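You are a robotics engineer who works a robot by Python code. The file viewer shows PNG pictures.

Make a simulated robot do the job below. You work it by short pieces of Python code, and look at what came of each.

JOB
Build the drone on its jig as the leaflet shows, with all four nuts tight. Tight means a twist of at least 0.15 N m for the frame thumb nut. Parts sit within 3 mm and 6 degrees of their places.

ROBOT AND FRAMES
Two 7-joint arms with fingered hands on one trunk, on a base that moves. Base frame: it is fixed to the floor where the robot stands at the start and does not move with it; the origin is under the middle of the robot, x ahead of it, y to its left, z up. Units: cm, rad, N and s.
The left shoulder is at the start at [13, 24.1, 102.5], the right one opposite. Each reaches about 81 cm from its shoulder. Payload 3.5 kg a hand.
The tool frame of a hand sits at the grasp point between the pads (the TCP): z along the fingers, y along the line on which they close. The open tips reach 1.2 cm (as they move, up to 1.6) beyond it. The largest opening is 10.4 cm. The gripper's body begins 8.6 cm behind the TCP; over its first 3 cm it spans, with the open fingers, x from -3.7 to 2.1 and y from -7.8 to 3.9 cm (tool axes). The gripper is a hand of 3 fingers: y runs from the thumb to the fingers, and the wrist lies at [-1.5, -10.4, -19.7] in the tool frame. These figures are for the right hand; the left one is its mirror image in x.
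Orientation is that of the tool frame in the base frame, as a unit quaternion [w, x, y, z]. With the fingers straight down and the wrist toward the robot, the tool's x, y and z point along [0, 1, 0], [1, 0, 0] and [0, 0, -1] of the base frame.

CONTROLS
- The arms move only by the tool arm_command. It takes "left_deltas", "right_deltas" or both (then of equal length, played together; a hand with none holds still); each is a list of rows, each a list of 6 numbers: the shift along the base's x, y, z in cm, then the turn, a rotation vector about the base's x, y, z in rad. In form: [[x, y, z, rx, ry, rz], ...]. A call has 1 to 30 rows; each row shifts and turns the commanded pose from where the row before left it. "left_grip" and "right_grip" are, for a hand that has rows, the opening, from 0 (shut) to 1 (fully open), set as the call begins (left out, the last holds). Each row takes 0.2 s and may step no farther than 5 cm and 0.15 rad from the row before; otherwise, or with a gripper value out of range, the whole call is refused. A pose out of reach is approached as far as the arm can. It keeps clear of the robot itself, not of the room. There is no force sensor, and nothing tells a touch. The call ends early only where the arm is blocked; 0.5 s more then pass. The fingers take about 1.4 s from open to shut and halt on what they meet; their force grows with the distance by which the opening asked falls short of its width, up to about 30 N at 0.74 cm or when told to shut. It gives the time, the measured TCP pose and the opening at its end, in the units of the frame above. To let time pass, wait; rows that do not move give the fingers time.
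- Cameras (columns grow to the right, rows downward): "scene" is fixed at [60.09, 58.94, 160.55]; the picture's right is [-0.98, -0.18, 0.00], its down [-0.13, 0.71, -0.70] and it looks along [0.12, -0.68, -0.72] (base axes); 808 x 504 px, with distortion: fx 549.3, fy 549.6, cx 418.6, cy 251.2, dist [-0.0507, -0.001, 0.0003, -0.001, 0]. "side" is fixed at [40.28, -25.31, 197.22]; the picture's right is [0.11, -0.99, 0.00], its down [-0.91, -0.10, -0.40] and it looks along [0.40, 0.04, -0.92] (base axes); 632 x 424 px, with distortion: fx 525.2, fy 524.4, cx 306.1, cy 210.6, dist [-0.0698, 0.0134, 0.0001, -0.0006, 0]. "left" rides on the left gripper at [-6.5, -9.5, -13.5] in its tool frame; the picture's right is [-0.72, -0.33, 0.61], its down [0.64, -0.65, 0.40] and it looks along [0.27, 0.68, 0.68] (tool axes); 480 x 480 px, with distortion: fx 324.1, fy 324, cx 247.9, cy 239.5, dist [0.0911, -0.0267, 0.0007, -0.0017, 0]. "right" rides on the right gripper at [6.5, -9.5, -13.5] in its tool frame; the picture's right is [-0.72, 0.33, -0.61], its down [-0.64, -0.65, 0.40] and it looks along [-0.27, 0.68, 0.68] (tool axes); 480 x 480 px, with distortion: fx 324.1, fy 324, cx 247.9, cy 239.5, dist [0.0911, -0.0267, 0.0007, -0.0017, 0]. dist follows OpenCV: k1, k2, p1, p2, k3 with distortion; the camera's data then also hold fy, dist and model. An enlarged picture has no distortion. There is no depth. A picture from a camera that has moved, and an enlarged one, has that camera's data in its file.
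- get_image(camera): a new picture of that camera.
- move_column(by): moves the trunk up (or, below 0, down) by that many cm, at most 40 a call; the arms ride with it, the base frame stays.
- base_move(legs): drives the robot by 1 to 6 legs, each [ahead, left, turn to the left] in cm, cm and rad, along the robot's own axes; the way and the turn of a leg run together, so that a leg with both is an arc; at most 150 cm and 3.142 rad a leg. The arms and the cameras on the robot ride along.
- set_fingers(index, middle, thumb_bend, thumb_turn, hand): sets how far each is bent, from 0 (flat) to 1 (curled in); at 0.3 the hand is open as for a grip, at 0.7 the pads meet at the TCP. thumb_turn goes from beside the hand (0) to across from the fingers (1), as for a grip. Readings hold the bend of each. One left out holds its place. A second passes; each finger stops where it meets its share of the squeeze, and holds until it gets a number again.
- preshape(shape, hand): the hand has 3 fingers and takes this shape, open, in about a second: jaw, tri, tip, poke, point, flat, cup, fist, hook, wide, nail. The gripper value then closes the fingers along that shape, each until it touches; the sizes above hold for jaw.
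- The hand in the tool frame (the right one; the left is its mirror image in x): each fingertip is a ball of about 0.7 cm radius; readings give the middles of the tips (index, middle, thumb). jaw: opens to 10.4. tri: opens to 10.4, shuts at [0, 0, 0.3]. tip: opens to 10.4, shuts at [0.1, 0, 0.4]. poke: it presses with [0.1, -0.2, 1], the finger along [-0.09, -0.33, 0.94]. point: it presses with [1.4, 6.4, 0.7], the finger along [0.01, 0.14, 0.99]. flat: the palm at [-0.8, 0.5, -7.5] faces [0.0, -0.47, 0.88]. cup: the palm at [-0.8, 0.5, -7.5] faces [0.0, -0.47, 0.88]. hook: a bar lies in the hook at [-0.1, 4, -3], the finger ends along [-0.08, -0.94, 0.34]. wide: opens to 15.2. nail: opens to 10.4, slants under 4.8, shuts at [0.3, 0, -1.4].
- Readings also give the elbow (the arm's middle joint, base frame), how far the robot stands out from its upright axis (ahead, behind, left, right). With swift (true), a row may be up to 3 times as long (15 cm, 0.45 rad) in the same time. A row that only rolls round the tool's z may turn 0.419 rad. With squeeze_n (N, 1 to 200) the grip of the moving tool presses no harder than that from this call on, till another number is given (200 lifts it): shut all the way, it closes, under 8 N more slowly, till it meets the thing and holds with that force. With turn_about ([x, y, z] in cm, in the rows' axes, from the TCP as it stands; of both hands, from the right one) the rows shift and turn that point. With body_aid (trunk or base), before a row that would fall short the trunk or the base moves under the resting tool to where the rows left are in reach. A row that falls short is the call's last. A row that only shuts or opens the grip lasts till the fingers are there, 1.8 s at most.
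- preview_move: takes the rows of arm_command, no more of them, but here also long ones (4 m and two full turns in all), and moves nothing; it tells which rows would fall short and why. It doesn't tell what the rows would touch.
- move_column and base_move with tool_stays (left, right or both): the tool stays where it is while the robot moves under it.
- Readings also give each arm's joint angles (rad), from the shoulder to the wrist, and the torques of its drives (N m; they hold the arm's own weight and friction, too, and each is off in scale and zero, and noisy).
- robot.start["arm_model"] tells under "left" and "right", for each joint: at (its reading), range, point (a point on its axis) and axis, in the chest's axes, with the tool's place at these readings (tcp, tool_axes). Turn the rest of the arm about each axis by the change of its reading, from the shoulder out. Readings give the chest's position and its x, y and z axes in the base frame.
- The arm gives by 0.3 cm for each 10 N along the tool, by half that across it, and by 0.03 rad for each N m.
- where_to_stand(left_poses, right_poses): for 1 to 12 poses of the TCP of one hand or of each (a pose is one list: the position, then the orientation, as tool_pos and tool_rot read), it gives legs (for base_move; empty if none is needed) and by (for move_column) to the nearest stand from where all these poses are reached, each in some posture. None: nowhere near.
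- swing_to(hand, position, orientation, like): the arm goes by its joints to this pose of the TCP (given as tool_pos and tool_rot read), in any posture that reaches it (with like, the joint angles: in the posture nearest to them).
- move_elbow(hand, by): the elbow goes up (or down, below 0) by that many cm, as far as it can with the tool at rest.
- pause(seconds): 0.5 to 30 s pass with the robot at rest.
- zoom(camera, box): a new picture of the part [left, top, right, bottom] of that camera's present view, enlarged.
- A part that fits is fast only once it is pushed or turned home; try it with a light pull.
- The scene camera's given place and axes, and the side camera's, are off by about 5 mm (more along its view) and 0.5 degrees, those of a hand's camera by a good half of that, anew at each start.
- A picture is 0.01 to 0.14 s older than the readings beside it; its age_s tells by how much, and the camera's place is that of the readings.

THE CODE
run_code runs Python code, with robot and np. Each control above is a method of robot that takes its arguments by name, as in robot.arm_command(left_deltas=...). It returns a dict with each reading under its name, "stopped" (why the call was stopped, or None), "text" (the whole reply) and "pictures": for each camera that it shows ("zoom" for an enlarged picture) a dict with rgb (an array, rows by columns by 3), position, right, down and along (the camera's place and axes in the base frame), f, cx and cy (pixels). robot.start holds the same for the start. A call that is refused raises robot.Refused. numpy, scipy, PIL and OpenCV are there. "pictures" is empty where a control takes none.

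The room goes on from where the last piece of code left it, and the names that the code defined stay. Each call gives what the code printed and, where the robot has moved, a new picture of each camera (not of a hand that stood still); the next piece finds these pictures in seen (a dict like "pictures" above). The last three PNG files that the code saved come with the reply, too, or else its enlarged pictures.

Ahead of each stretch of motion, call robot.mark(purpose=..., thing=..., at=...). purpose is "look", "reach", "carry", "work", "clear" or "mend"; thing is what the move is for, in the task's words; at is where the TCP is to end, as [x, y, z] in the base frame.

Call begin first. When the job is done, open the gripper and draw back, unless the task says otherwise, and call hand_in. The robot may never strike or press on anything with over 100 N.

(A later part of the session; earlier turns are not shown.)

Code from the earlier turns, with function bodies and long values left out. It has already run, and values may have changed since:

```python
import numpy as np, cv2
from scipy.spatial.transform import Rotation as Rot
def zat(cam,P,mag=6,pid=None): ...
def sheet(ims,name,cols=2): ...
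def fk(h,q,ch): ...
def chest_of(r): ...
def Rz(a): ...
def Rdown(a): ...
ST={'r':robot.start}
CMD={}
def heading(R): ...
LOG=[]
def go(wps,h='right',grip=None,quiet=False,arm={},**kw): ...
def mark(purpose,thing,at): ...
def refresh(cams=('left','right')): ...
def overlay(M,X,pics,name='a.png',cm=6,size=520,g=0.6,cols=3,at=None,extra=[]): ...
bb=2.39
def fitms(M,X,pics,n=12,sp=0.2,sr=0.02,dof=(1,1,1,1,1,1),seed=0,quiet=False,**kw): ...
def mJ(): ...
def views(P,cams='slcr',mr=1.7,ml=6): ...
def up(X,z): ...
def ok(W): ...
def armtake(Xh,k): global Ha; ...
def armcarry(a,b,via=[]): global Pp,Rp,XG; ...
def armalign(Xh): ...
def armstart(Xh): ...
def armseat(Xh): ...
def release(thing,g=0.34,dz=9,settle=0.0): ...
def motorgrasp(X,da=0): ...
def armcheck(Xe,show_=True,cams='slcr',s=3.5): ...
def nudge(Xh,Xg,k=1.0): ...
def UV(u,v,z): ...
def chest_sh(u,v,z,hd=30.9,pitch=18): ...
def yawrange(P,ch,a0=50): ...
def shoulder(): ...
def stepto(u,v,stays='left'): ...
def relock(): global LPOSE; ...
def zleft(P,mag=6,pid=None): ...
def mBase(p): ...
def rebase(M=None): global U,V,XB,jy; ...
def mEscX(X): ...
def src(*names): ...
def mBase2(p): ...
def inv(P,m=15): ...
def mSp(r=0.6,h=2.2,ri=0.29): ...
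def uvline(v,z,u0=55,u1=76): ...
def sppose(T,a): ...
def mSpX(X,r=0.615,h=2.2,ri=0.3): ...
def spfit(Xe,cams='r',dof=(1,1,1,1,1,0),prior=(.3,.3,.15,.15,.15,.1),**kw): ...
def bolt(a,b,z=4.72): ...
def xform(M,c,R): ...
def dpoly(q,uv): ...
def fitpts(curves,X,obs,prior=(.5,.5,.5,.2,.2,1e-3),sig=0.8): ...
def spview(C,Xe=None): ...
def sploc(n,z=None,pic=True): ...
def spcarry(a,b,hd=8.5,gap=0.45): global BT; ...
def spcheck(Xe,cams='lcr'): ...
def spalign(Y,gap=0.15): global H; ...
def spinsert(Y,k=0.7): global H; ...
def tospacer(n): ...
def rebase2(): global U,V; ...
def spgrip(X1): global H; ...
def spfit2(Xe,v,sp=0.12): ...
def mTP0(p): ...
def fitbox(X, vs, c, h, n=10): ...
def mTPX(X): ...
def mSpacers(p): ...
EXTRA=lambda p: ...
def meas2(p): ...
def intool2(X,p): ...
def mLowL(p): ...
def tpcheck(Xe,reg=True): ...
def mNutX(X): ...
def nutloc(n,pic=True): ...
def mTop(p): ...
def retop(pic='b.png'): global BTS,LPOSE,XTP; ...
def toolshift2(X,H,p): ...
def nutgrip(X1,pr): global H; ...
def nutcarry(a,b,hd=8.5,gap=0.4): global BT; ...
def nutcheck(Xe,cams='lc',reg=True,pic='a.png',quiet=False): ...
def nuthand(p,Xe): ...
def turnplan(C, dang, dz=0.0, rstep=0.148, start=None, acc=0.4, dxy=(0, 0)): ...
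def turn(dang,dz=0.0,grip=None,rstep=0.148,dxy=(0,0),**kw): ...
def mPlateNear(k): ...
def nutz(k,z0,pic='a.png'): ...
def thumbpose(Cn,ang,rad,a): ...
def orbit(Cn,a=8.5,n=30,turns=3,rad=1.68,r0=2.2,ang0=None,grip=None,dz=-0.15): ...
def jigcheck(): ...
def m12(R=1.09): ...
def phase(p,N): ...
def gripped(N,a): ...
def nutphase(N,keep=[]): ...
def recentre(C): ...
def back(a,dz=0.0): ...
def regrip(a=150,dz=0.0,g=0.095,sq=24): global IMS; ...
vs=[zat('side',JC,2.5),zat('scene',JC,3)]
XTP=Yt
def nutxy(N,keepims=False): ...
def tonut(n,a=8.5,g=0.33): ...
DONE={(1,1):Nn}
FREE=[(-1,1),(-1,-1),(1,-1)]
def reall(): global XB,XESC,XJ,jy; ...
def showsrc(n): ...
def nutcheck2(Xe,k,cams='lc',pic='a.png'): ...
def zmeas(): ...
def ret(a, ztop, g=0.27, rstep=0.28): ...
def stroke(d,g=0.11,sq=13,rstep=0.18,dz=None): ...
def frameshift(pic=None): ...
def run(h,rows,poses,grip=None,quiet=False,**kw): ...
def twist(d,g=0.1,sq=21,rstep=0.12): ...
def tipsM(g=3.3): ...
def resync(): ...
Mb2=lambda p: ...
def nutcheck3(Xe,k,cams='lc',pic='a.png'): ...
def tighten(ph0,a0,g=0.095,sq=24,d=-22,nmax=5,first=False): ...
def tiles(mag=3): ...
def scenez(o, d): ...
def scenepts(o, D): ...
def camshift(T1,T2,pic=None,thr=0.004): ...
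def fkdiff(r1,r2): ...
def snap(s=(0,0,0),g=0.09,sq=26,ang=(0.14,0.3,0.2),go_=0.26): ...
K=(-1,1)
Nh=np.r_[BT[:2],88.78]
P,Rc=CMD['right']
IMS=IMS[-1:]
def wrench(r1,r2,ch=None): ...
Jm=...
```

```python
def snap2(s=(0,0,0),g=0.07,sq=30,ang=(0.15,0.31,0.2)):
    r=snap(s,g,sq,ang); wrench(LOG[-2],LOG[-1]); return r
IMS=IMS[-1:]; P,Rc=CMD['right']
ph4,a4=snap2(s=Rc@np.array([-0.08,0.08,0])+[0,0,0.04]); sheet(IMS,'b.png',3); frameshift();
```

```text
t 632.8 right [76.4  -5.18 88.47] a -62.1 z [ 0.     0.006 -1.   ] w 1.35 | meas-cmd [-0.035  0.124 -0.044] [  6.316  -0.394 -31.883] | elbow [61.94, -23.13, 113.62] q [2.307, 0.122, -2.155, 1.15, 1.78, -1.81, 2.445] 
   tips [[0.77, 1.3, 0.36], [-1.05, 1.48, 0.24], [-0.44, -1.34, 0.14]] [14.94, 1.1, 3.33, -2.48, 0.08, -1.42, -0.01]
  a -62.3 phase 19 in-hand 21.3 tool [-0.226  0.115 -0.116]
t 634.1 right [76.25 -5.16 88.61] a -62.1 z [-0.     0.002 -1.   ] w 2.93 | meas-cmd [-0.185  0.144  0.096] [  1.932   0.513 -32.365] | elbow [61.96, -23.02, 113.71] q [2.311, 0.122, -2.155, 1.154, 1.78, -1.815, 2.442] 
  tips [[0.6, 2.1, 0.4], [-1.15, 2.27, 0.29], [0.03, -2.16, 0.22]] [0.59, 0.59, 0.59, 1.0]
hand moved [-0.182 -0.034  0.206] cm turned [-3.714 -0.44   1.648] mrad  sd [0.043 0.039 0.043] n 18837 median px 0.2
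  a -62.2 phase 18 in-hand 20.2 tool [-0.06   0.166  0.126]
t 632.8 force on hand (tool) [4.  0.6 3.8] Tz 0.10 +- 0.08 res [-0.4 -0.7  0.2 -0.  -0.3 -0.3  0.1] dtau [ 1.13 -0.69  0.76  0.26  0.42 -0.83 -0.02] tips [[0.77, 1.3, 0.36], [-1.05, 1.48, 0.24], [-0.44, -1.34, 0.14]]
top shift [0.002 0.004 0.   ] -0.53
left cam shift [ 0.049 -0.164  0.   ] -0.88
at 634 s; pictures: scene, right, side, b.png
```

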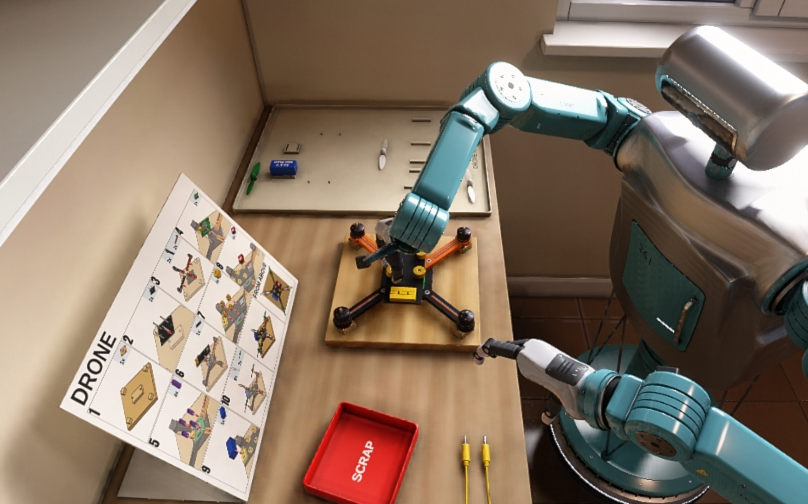

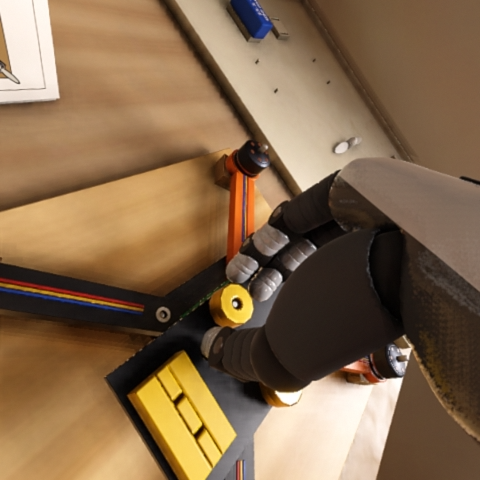

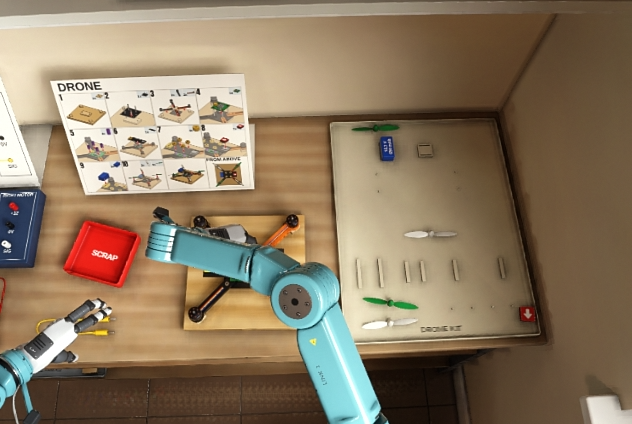

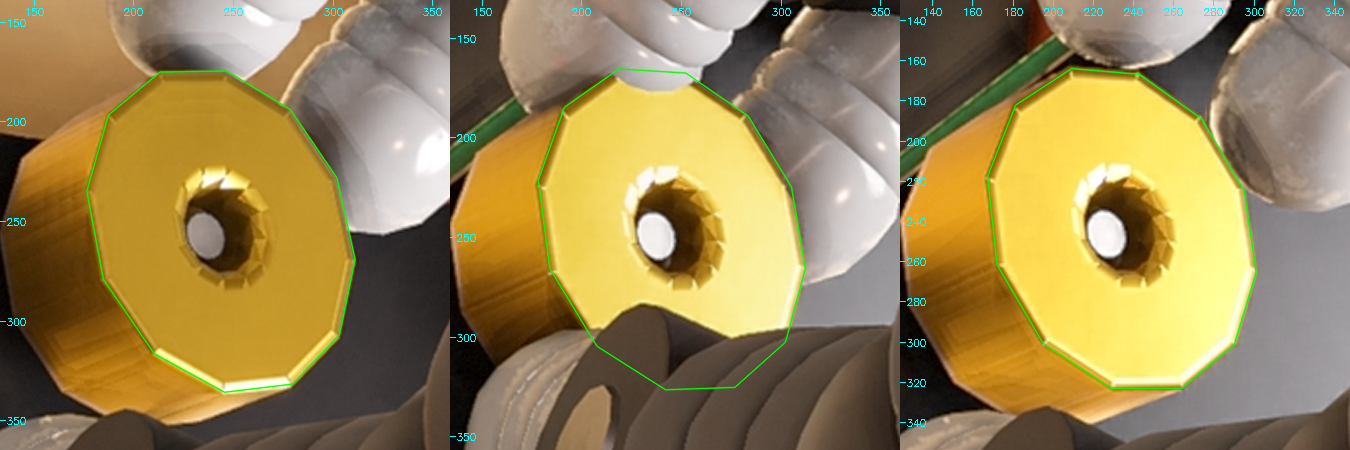

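```python
DONE[K]=Nh.copy(); FREE.remove(K)
XF=frameshift(); P,Rc=CMD['right']; C0=P+Rc@np.array([-0.06,0.12,0]); C0[:2]=0.5*(C0[:2]+np.array([76.42,-5.33]))
def nutpos(k): return XF[0]+XF[1]@[k[0]*bb,k[1]*bb,1.38]+[-0.05,-0.1,0]
COFF=C0-nutpos(K); print(COFF,bb)
def hop(k,a=35,g=0.29):
    global K,Nh,IMS
    K=k; Nh=nutpos(k); P,Rc=CMD['right']; Rg=Rdown(a); Pg=Nh+COFF-Rg@np.array([-0.03,0.05,0]); a0=heading(Rc); d=(Pg-P)*[1,1,0]
    mark('reach','thumb nut',Pg)
    W=[(P+[0,0,1.9],None),(Pg+[0,0,1.9],Rg),(Pg,Rg)]
    if ok(W): go(W,grip=g,blend=0.5,step=2.5,rstep=0.145)
    IMS=[]; r=nutphase(Nh); print(zmeas()); sheet(IMS,'b.png'); return r
ph0,a0=hop((-1,-1),a=20)
```

```text
top shift [0.005 0.005 0.   ] -0.48
left cam shift [ 0.048 -0.171  0.   ] -0.9
[-0.056 -0.008  0.01 ] 2.39
14 rows: every row is in reach
elbow min z 108 max u 48 end [ 67. -39. 108.] min margins [0.64 0.54 0.46 0.51 1.12 0.16 0.59] q end [ 2.08  0.7  -1.62  2.    1.1  -1.53  1.5 ]
t 637.3 right [71.46 -5.94 88.71] a 18.1 z [ 0.002  0.006 -1.   ] w 3.17 | meas-cmd [-0.168  0.007  0.212] [  6.06   -1.803 -32.481] | elbow [64.1, -37.3, 116.54] q [2.489, 0.59, -2.107, 2.002, 1.279, -1.215, 1.67] 
  a 18.1 phase 27 in-hand 8.9 tool [-0.068  0.064  0.248]
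88.7226413525847
at 637 s; pictures: scene, right, side, b.png
```

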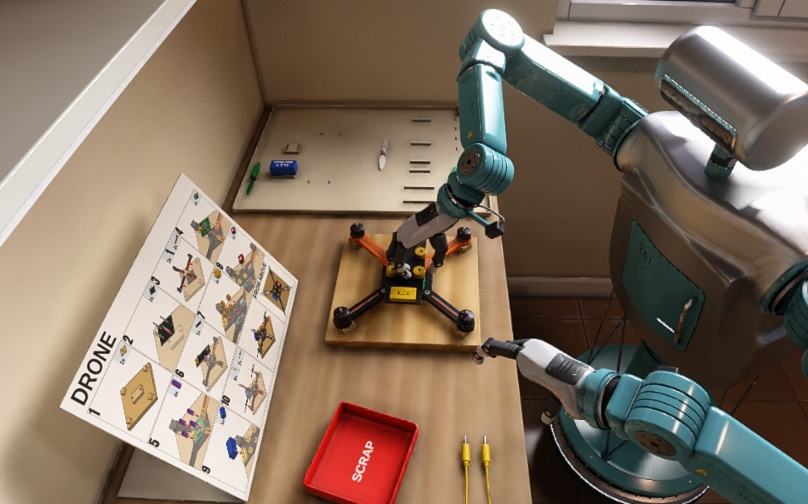

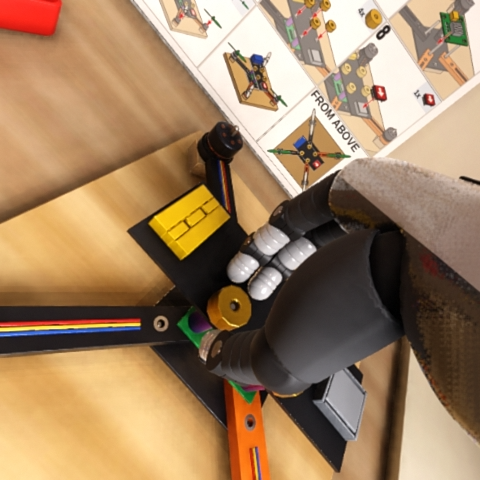

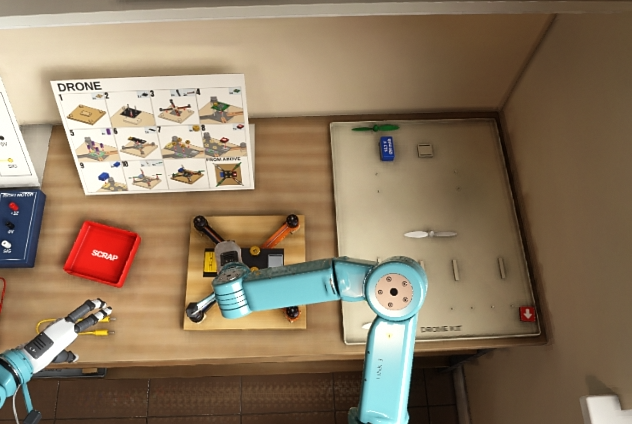

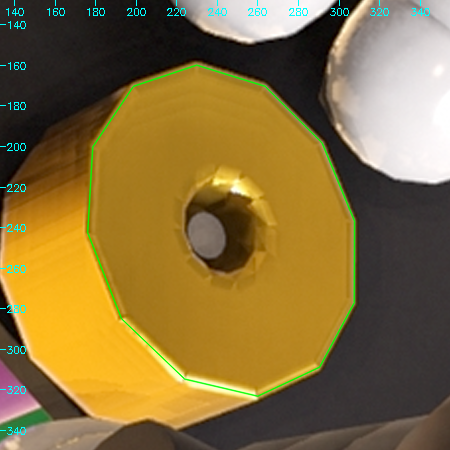

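```python
mark('work','thumb nut',CMD['right'][0]-[0,0,0.17])
P,Rc=CMD['right']
ph1,a1=snap2(s=Rc@np.array([-0.04,0.0,0])-[0,0,0.17],ang=(0.15,0.31,0.25,0.1)); print('advance',(ph0-ph1)%30,'of',a0-a1); sheet(IMS,'b.png',3); frameshift();
```

```text
t 639.1 right [71.44 -5.86 88.45] a -28.2 z [ 0.005 -0.001 -1.   ] w 1.05 | meas-cmd [-0.204  0.085  0.122] [ -1.292  -5.506 -30.395] | elbow [62.54, -28.7, 117.03] q [2.442, 0.298, -2.107, 1.723, 1.571, -1.606, 2.295] 
   tips [[0.58, 0.99, 0.36], [-1.14, 1.0, 0.23], [-0.29, -1.1, 0.11]] [12.66, 1.1, 3.74, -2.29, -0.41, -0.77, -0.05]
  a -28.1 phase 27 in-hand 25.1 tool [-0.09   0.146 -0.195]
t 640.3 right [71.48 -5.91 88.46] a -27.8 z [ 0.005 -0.004 -1.   ] w 2.73 | meas-cmd [-0.164  0.035  0.132] [ -4.048  -4.864 -24.905] | elbow [62.54, -28.7, 117.03] q [2.442, 0.302, -2.108, 1.724, 1.569, -1.604, 2.29] 
  tips [[0.69, 2.01, 0.44], [-1.13, 2.02, 0.28], [-0.14, -2.12, 0.23]] [0.6, 0.61, 0.59, 1.0]
hand moved [ 0.033 -0.051  0.017] cm turned [-0.535  1.033  3.443] mrad  sd [0.045 0.078 0.038] n 14203 median px 0.15
  a -27.9 phase 1 in-hand 28.9 tool [-0.04   0.013 -0.259]
t 639.1 force on hand (tool) [ 1.8 -1.6 -0.3] Tz -0.05 +- 0.08 res [-0.1  0.5  0.3  0.7 -0.3  0.   0.1] dtau [-0.26  0.83 -0.71  0.33  0.   -0.47 -0.07] tips [[0.58, 0.99, 0.36], [-1.14, 1.0, 0.23], [-0.29, -1.1, 0.11]]
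advance 26.0 of 46.07751369192873
top shift [-0.049  0.008  0.   ] -0.98
left cam shift [ 0.007 -0.107  0.   ] -0.79
at 640 s; pictures: scene, right, side, b.png
```

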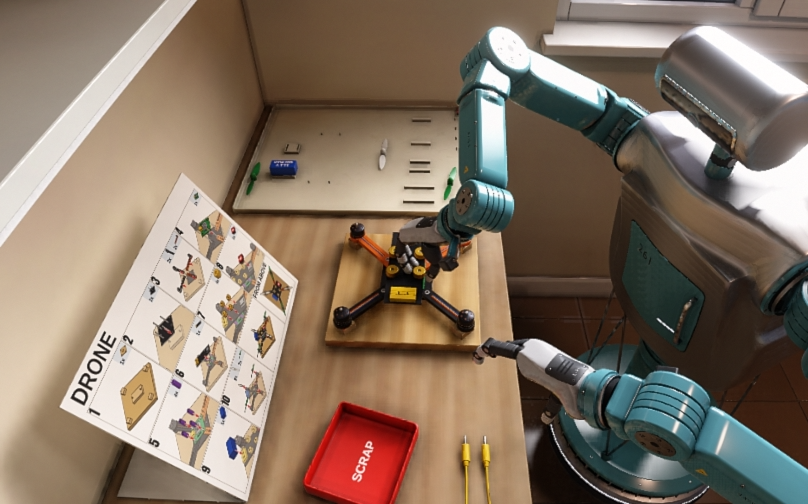

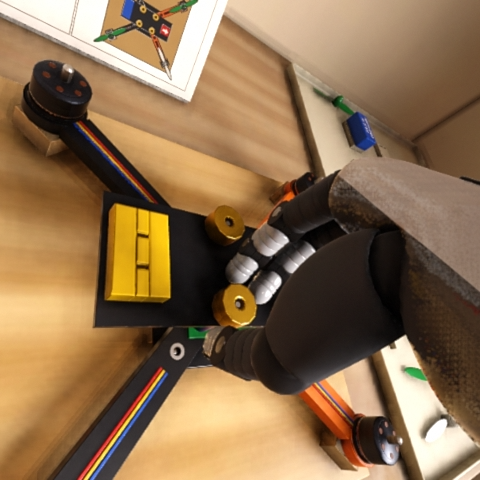

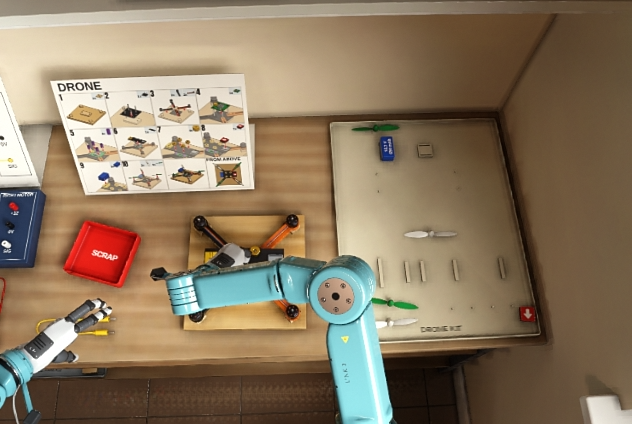

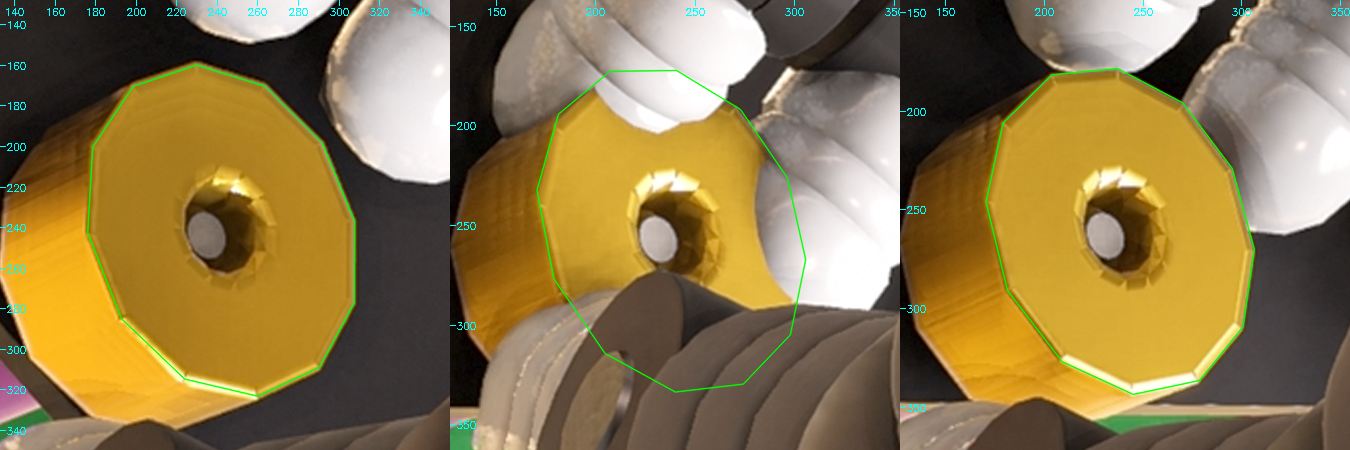

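```python
z=nutz(K,88.5,pic=None); refresh(); vs=views(Nh-[0,0,.6],'lcr',mr=2.5)
overlay(mNutX((Nh,np.eye(3))),(Nh,np.eye(3)),vs,cm=3,size=620,at=Nh-[0,0,.6]);
for r_ in LOG[-7:]: print(r_['time_s'],r_['right_width'],r_['right_bend'],r_['right_fingertips'],r_['text'][:200].replace('\n',' | '))
```

```text
Traceback (most recent call last):
  File "code233", line 1, in <module>
    z=nutz(K,88.5,pic=None); refresh(); vs=views(Nh-[0,0,.6],'lcr',mr=2.5)
  File "code149", line 12, in nutz
    X=(np.r_[BTS[k][:2],z0],np.eye(3)); Y=fitms(mNutX(X),X,[p],dof=(0,0,1,0,0,0),n=12,sp=0.08,rng=(0.1,0.06,0.04),quiet=True)
             ~~~^^^
KeyError: (-1, -1)
at 640 s; pictures: 2108_zoom.png
```

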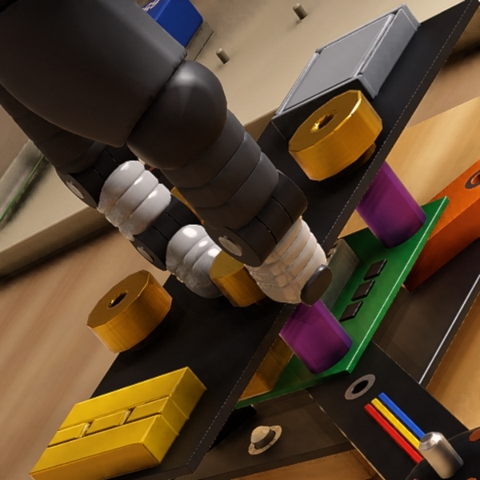

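```python
refresh(); vs=views(Nh-[0,0,.6],'lcr',mr=2.5)
overlay(mNutX((Nh,np.eye(3))),(Nh,np.eye(3)),vs,cm=3,size=620,at=Nh-[0,0,.6]);
for r_ in LOG[-7:]: print(r_['time_s'],r_['right_width'],r_['right_bend'],r_['right_fingertips'])
print(LOG[-2]['text'])
for r_ in LOG:
    if 'right_width' in r_ and 290<r_['time_s'] and r_['right_width']<1.3: print(r_['time_s'],r_['right_width'],r_['right_bend'],r_['right_fingertips'],r_['right_tool_pos'])
```

```text
629.6 1.61 [0.66, 0.65, 0.63, 1.0] [[0.7, 1.31, 0.29], [-1.06, 1.41, 0.3], [-0.37, -1.43, 0.26]]
631.1 2.57 [0.6, 0.6, 0.6, 1.0] [[0.62, 2.03, 0.4], [-1.11, 2.01, 0.4], [-0.12, -2.13, 0.34]]
632.8 1.35 [0.66, 0.65, 0.65, 1.0] [[0.77, 1.3, 0.36], [-1.05, 1.48, 0.24], [-0.44, -1.34, 0.14]]
634.1 2.93 [0.59, 0.59, 0.59, 1.0] [[0.6, 2.1, 0.4], [-1.15, 2.27, 0.29], [0.03, -2.16, 0.22]]
637.3 3.17 [0.58, 0.59, 0.57, 1.0] [[0.57, 2.25, 0.35], [-1.19, 2.21, 0.45], [-0.08, -2.35, 0.28]]
639.1 1.05 [0.68, 0.7, 0.65, 1.0] [[0.58, 0.99, 0.36], [-1.14, 1.0, 0.23], [-0.29, -1.1, 0.11]]
640.3 2.73 [0.6, 0.61, 0.59, 1.0] [[0.69, 2.01, 0.44], [-1.13, 2.02, 0.28], [-0.14, -2.12, 0.23]]
time_s: 639.1
left_tool_pos: [53.9, 18.41, 95.06]
left_tool_rot: [0.167, 0.852, 0.486, 0.099]
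left_width: 10.37
left_shape: jaw
left_bend: [0.3, 0.3, 0.3, 0.97]
left_fingertips: [[-0.63, 5.79, 0.35], [1.09, 6.02, 0.39], [0.03, -5.87, 0.17]]
left_joint angles: [1.703, 1.061, -1.112, 1.981, 1.792, -0.862, -0.209]
left_joint torques: [11.36, 0.54, 5.62, 0.67, 0.25, 0.62, 0.03]
left_elbow: [14.02, 35.46, 101.08]
right_tool_pos: [71.44, -5.86, 88.45]
right_tool_rot: [0.002, 0.858, 0.514, 0.002]
right_width: 1.05
right_shape: jaw
right_bend: [0.68, 0.7, 0.65, 1.0]
right_fingertips: [[0.58, 0.99, 0.36], [-1.14, 1.0, 0.23], [-0.29, -1.1, 0.11]]
right_joint angles: [2.442, 0.298, -2.107, 1.723, 1.571, -1.606, 2.295]
right_joint torques: [12.66, 1.1, 3.74, -2.29, -0.41, -0.77, -0.05]
right_elbow: [62.54, -28.7, 117.03]
right joints allow a turn about the tool's z of: [1.396, -4.538]
trunk travel left (down, up): [-12.6, 62.8]
robot x, y, heading: [13.39, -22.56, 0.536]
stands out: [61.9, 24.0, 56.4, 37.4]
chest position: [23.16, -16.53, 103.21]
chest axes: [[0.8182, 0.4865, -0.3065], [-0.5111, 0.8595, -0.0002], [0.2634, 0.1569, 0.9519]]
335.8 1.04 [0.7, 0.66, 0.66, 1.0] [[0.63, 0.79, 0.27], [-1.08, 1.27, 0.46], [-0.13, -1.36, 0.31]] [77.4, -9.29, 88.55]
340.1 1.03 [0.71, 0.71, 0.73, 0.99] [[0.25, 0.6, 0.12], [-1.12, 0.71, 0.2], [0.71, 0.26, -0.37]] [77.87, -9.63, 88.44]
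431.5 1.28 [0.65, 0.66, 0.64, 1.0] [[0.65, 1.37, 0.39], [-1.1, 1.25, 0.21], [-0.33, -1.41, 0.24]] [71.29, -5.94, 88.46]
554.7 1.26 [0.66, 0.65, 0.64, 1.0] [[0.8, 1.26, 0.43], [-1.11, 1.31, 0.39], [0.07, -1.51, 0.3]] [76.11, -5.08, 88.98]
558.7 1.08 [0.65, 0.65, 0.64, 1.0] [[0.68, 1.17, 0.54], [-1.11, 1.31, 0.39], [-0.01, -1.59, 0.31]] [76.33, -5.44, 88.82]
639.1 1.05 [0.68, 0.7, 0.65, 1.0] [[0.58, 0.99, 0.36], [-1.14, 1.0, 0.23], [-0.29, -1.1, 0.11]] [71.44, -5.86, 88.45]
at 640 s; pictures: a.png
```

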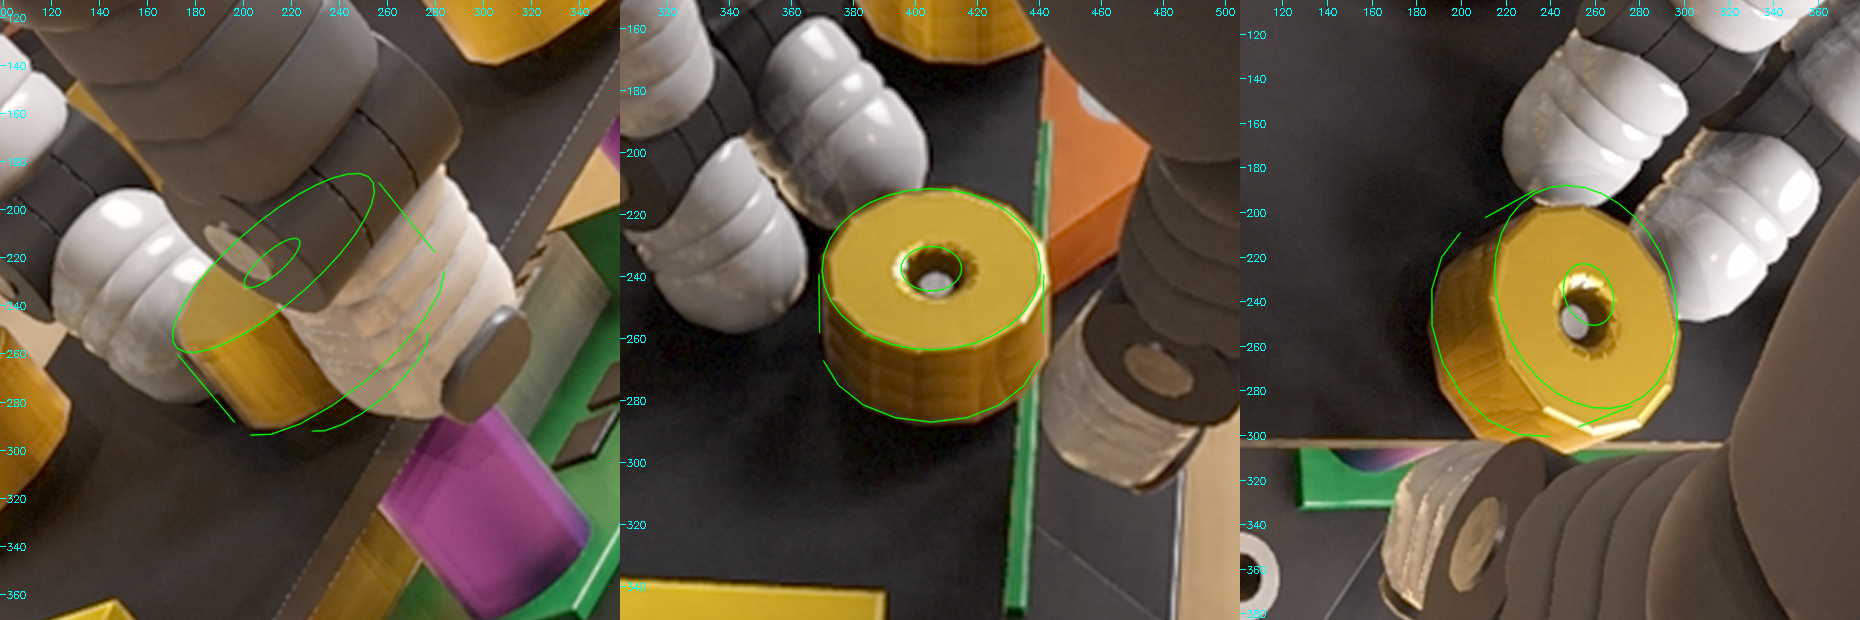

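```python
IMS=IMS[-1:]; P,Rc=CMD['right']
ph2,a2=snap2(s=(0,0,0.03),ang=(0.16,0.3,0.08)); print('advance',(ph1-ph2)%30,'of',a1-a2); sheet(IMS,'b.png',3); frameshift();
```

```text
t 642.5 right [71.53 -5.75 88.33] a -58.8 z [ 0.002 -0.001 -1.   ] w 1.01 | meas-cmd [-0.132  0.175 -0.028] [ -1.357  -2.482 -25.078] | elbow [61.98, -24.55, 115.55] q [2.367, 0.166, -2.119, 1.414, 1.808, -1.801, 2.595] 
   tips [[0.56, 0.94, 0.47], [-1.05, 1.13, 0.24], [-0.07, -1.2, 0.19]] [13.28, 1.05, 3.64, -1.16, 0.9, -1.41, -0.09]
  a -58.9 phase 15 in-hand 13.9 tool [-0.245  0.017 -0.192]
t 644.0 right [71.27 -5.66 88.5 ] a -58.8 z [ 0.001 -0.004 -1.   ] w 2.79 | meas-cmd [-0.392  0.265  0.142] [ -3.839  -1.125 -25.077] | elbow [61.69, -24.55, 115.44] q [2.368, 0.164, -2.117, 1.415, 1.812, -1.805, 2.599] 
  tips [[0.55, 2.11, 0.42], [-1.07, 1.77, 0.29], [0.05, -2.14, 0.27]] [0.6, 0.62, 0.59, 1.0]
hand moved [-0.281  0.013  0.049] cm turned [-4.731  2.24  -6.244] mrad  sd [0.059 0.066 0.06 ] n 15001 median px 0.25
  a -58.9 phase 15 in-hand 13.9 tool [-0.01   0.178 -0.139]
t 642.5 force on hand (tool) [5.2 3.2 1.3] Tz 0.14 +- 0.08 res [ 0.7 -0.2 -0.5  1.2 -0.2  0.2  0.3] dtau [ 0.24 -1.42  1.09  1.42  1.19 -0.17 -0.06] tips [[0.56, 0.94, 0.47], [-1.05, 1.13, 0.24], [-0.07, -1.2, 0.19]]
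advance 16.0 of 30.92853364028534
top shift [-0.091 -0.019  0.   ] -0.18
left cam shift [-0.004 -0.193  0.   ] -0.09
at 644 s; pictures: scene, right, side, b.png
```

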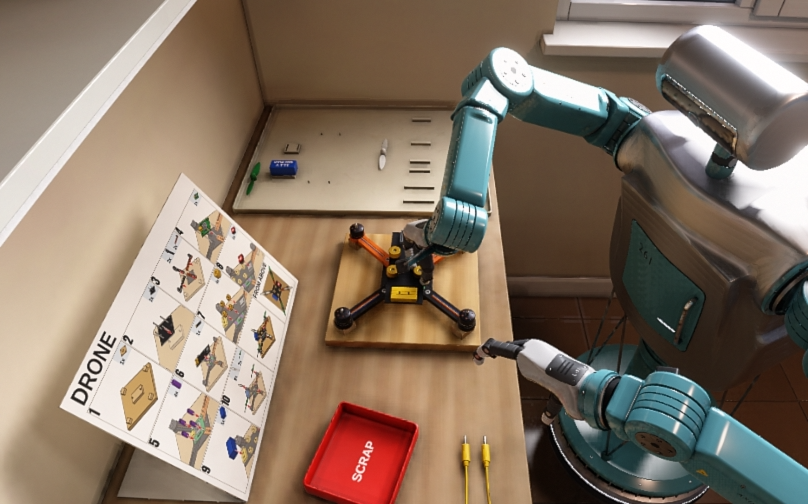

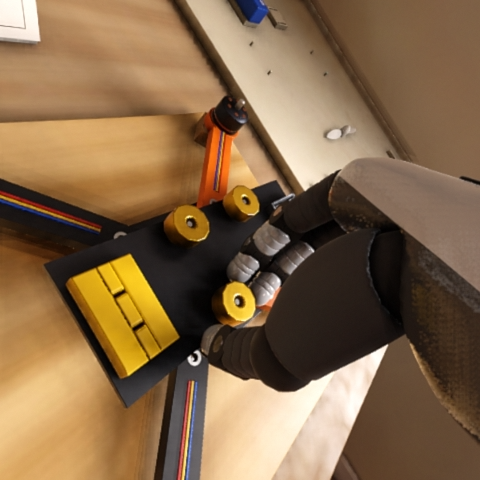

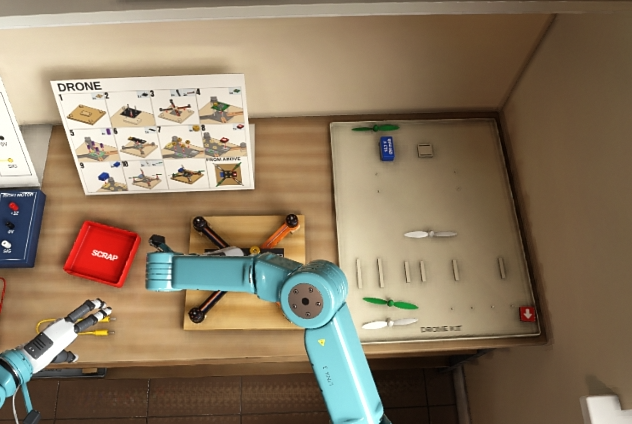

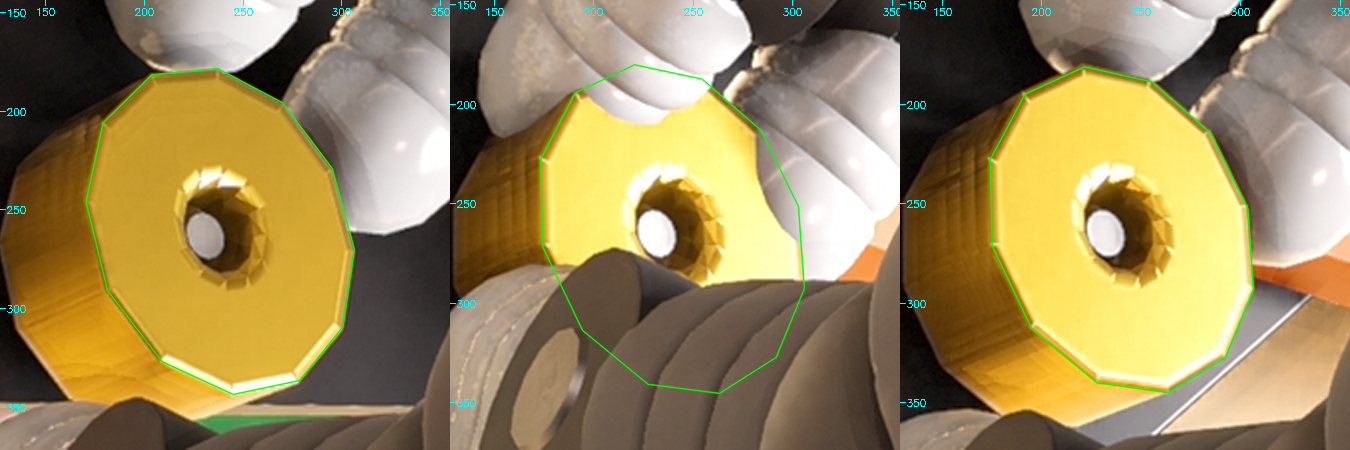

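```python
P,Rc=CMD['right']; CC=P+Rc@np.array([-0.03,0.1,0]); HC=np.array([0.0,0.05,0])
ret(55,88.38,g=0.26); IMS=[]; ph0,a0=nutphase(Nh); print(zmeas())
def steps(ph0,a0,s=(0,0,0),g=0.07,sq=30,nmax=4,ang=(0.16,0.29)):
    for i in range(nmax):
        P,Rc=CMD['right']; s=np.array(s,float)*(i==0); poses=[(P,Rc)]+[(P+s,Rc)]*(3 if i==0 else 0); C=P+s+Rc@HC; t=0
        for a in ang: t+=np.degrees(a); poses.append((C+Rz(-t)@(P+s-C),Rz(-t)@Rc))
        rows=[[float(x) for x in np.r_[poses[j+1][0]-poses[j][0],Rot.from_matrix(poses[j+1][1]@poses[j][1].T).as_rotvec()]] for j in range(len(poses)-1)]
        run('right',rows,poses,g if i==0 else None,squeeze_n=sq,swift=True); tp=ST['r']['right_fingertips']; ph,a=nutphase(Nh)
        adv=(ph0-ph+2)%30-2; print('   advance %.0f of %.0f'%(adv,a0-a),tp,ST['r']['right_joint torques']); ph0,a0=ph,a
        if (adv<5 and i>0) or tp[2][0]>0.25 or tp[2][0]<-0.7: break
    return ph0,a0
sheet(IMS,'b.png')
```

```text
t 646.5 right [71.43 -6.03 88.36] a 53.5 z [ 0.004  0.005 -1.   ] w 2.9 | meas-cmd [-0.232  0.037 -0.104] [  5.12   -3.711 -25.68 ] | elbow [64.54, -42.86, 114.09] q [2.468, 0.784, -2.101, 1.997, 1.388, -0.857, 0.915] 
  a 53.3 phase 16 in-hand 22.7 tool [ 0.057  0.141 -0.043]
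88.40172883267991
at 647 s; pictures: scene, right, side, b.png
```

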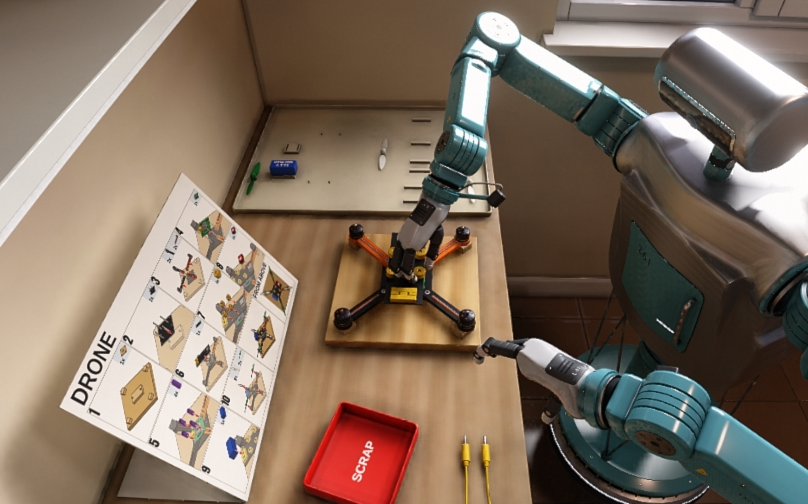

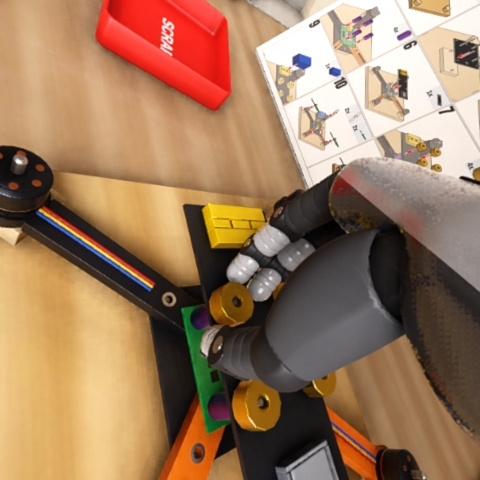

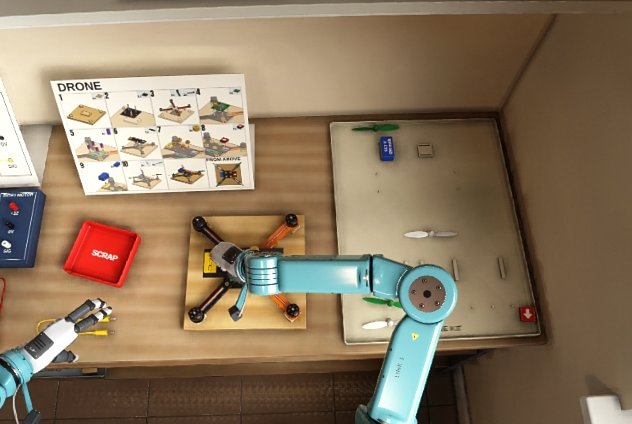

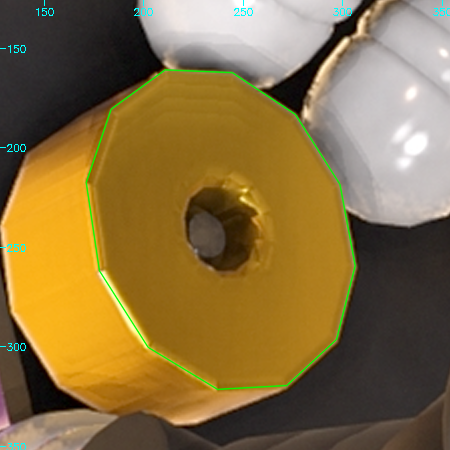

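```python
P,Rc=CMD['right']
ph0,a0=steps(ph0,a0,s=Rc@np.array([0.03,0.08,0])+[0,0,0.12]); sheet(IMS,'b.png',3); frameshift(); Ta=tiles()
```

```text
t 648.0 right [71.36 -5.83 88.54] a 27.6 z [ 0.002  0.008 -1.   ] w 1.14 | meas-cmd [-0.308  0.137 -0.044] [  7.909  -2.321 -27.516] | elbow [64.12, -39.06, 116.03] q [2.501, 0.648, -2.115, 2.028, 1.267, -1.114, 1.513] 
  a 27.4 phase 12 in-hand 14.6 tool [-0.176  0.101  0.066]
   advance 4 of 26 [[0.64, 1.4, 0.53], [-1.21, 1.39, 0.27], [-0.34, -1.43, 0.21]] [11.95, -0.94, 4.92, -3.09, -0.68, -0.36, -0.02]
t 649.0 right [71.47 -5.93 88.63] a 1.8 z [ 0.003  0.009 -1.   ] w 1.09 | meas-cmd [-0.192  0.016  0.046] [  8.567  -2.573 -28.816] | elbow [63.38, -34.24, 117.21] q [2.498, 0.48, -2.11, 1.941, 1.365, -1.363, 1.929] 
  a 1.7 phase 25 in-hand 23.3 tool [-0.184  0.09   0.047]
   advance 17 of 26 [[0.78, 1.3, 0.56], [-1.21, 1.39, 0.27], [-0.26, -1.43, 0.36]] [11.45, 0.28, 3.51, -2.25, -0.37, -0.77, 0.07]
t 650.1 right [71.62 -5.83 88.45] a -24.3 z [ 0.006  0.002 -1.   ] w 0.85 | meas-cmd [-0.046  0.094 -0.134] [  1.679  -6.1   -34.687] | elbow [62.42, -29.49, 117.19] q [2.468, 0.321, -2.112, 1.758, 1.552, -1.574, 2.248] 
  a -24.4 phase 23 in-hand 17.4 tool [-0.195 -0.058 -0.172]
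   advance 2 of 26 [[0.46, 0.6, 0.3], [-1.13, 1.25, 0.29], [0.76, 0.15, -0.06]] [12.77, -0.25, 4.67, -0.34, 0.79, -0.77, -0.18]
top shift [ 0.038 -0.097  0.   ] -0.65
left cam shift [-0.433 -0.059  0.   ] 1.4
at 650 s; pictures: scene, right, side, b.png
```

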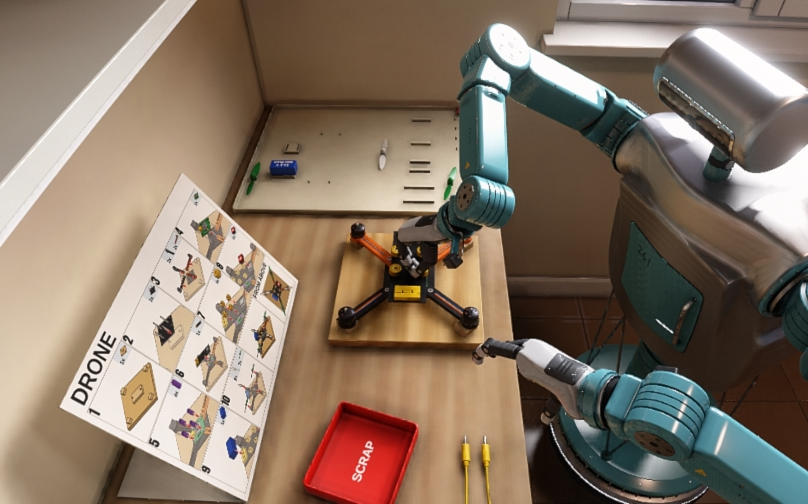

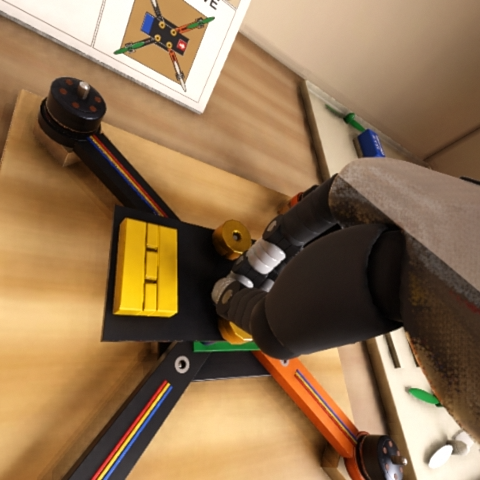

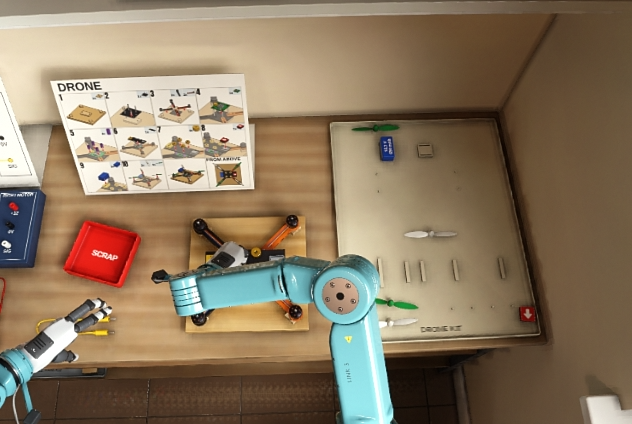

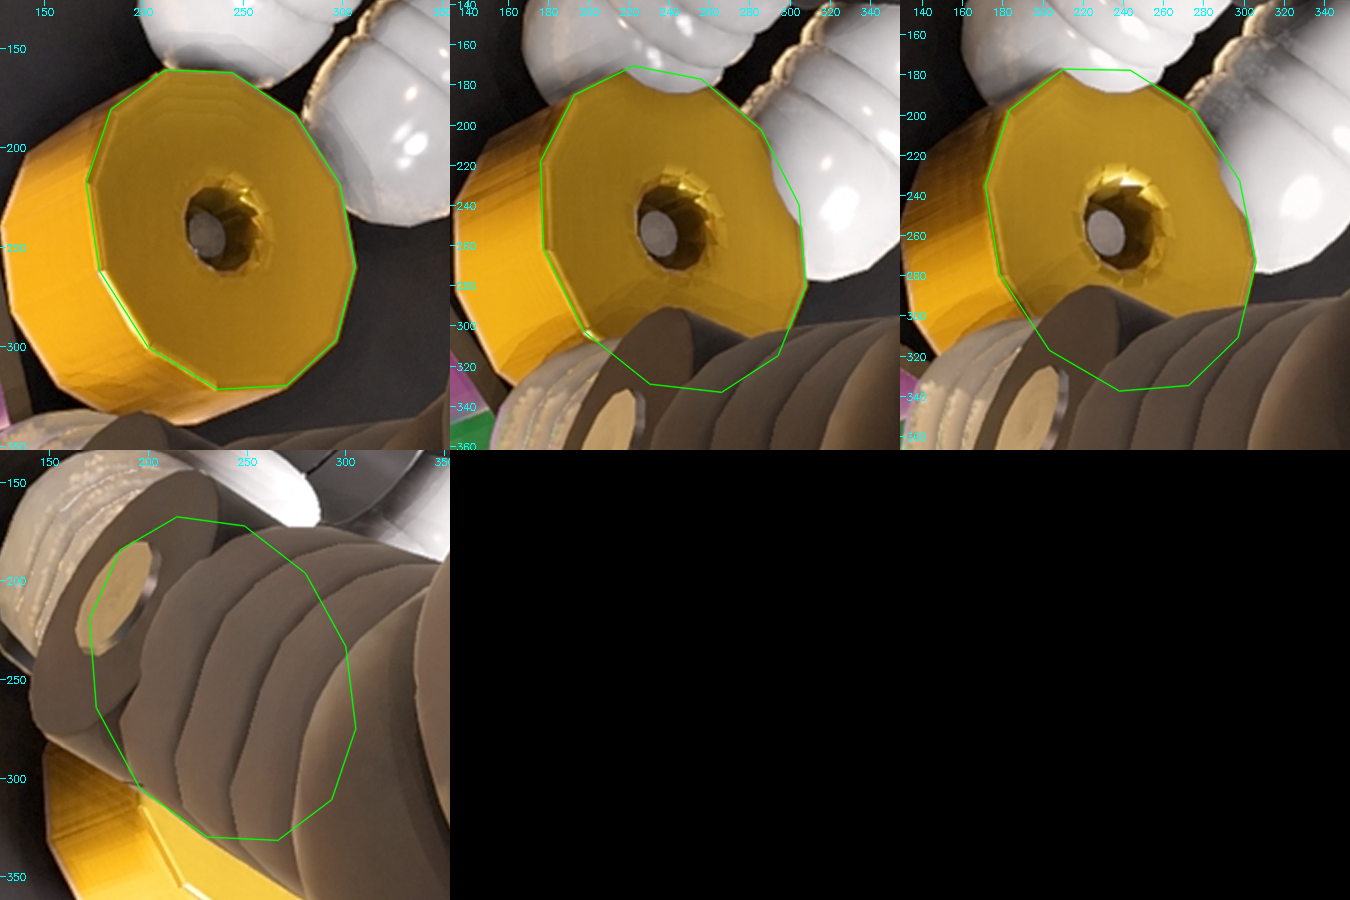

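```python
P,Rc=CMD['right']; mark('clear','thumb nut',P+[0,0,1.9])
s=Rc@np.array([0.2,-0.1,0])
rows=[[*map(float,s),0,0,0],[0]*6,[0,0,0.6,0,0,0],[0,0,1.0,0,0,0],[0,0,0.4,0,0,0]]
poses=[(P,Rc)]
for r_ in rows: poses.append((poses[-1][0]+r_[:3],Rc))
run('right',rows,poses,0.29,squeeze_n=20)
vs=[zat('side',XTP[0],5),zat('scene',XTP[0],5)]
X0=(XTP[0]+[-0.6,-0.4,0],XTP[1]); XF=fitms(mTPX(X0),X0,vs,n=20,sp=0.25,sr=0.012,dof=(1,1,0,0,0,1)); print(XF[0]-XTP[0])
overlay(mTPX(XF),XF,vs,cm=10,size=800);
```

```text
t 651.5 right [71.35 -5.73 90.63] a -24.0 z [ 0.006  0.002 -1.   ] w 2.95 | meas-cmd [-0.299 -0.029  0.046] [  1.678  -6.095 -28.564] | elbow [62.23, -29.75, 118.05] q [2.494, 0.323, -2.086, 1.738, 1.58, -1.602, 2.21] 
fit [74.003 -8.288 87.107] yaw -81.64 z [-0.003 -0.004  1.   ] inl [(77, 98), (123, 155)] sd [0.007 0.008 0.001]
[-0.447 -0.354  0.   ]
at 651 s; pictures: scene, right, side, a.png
```

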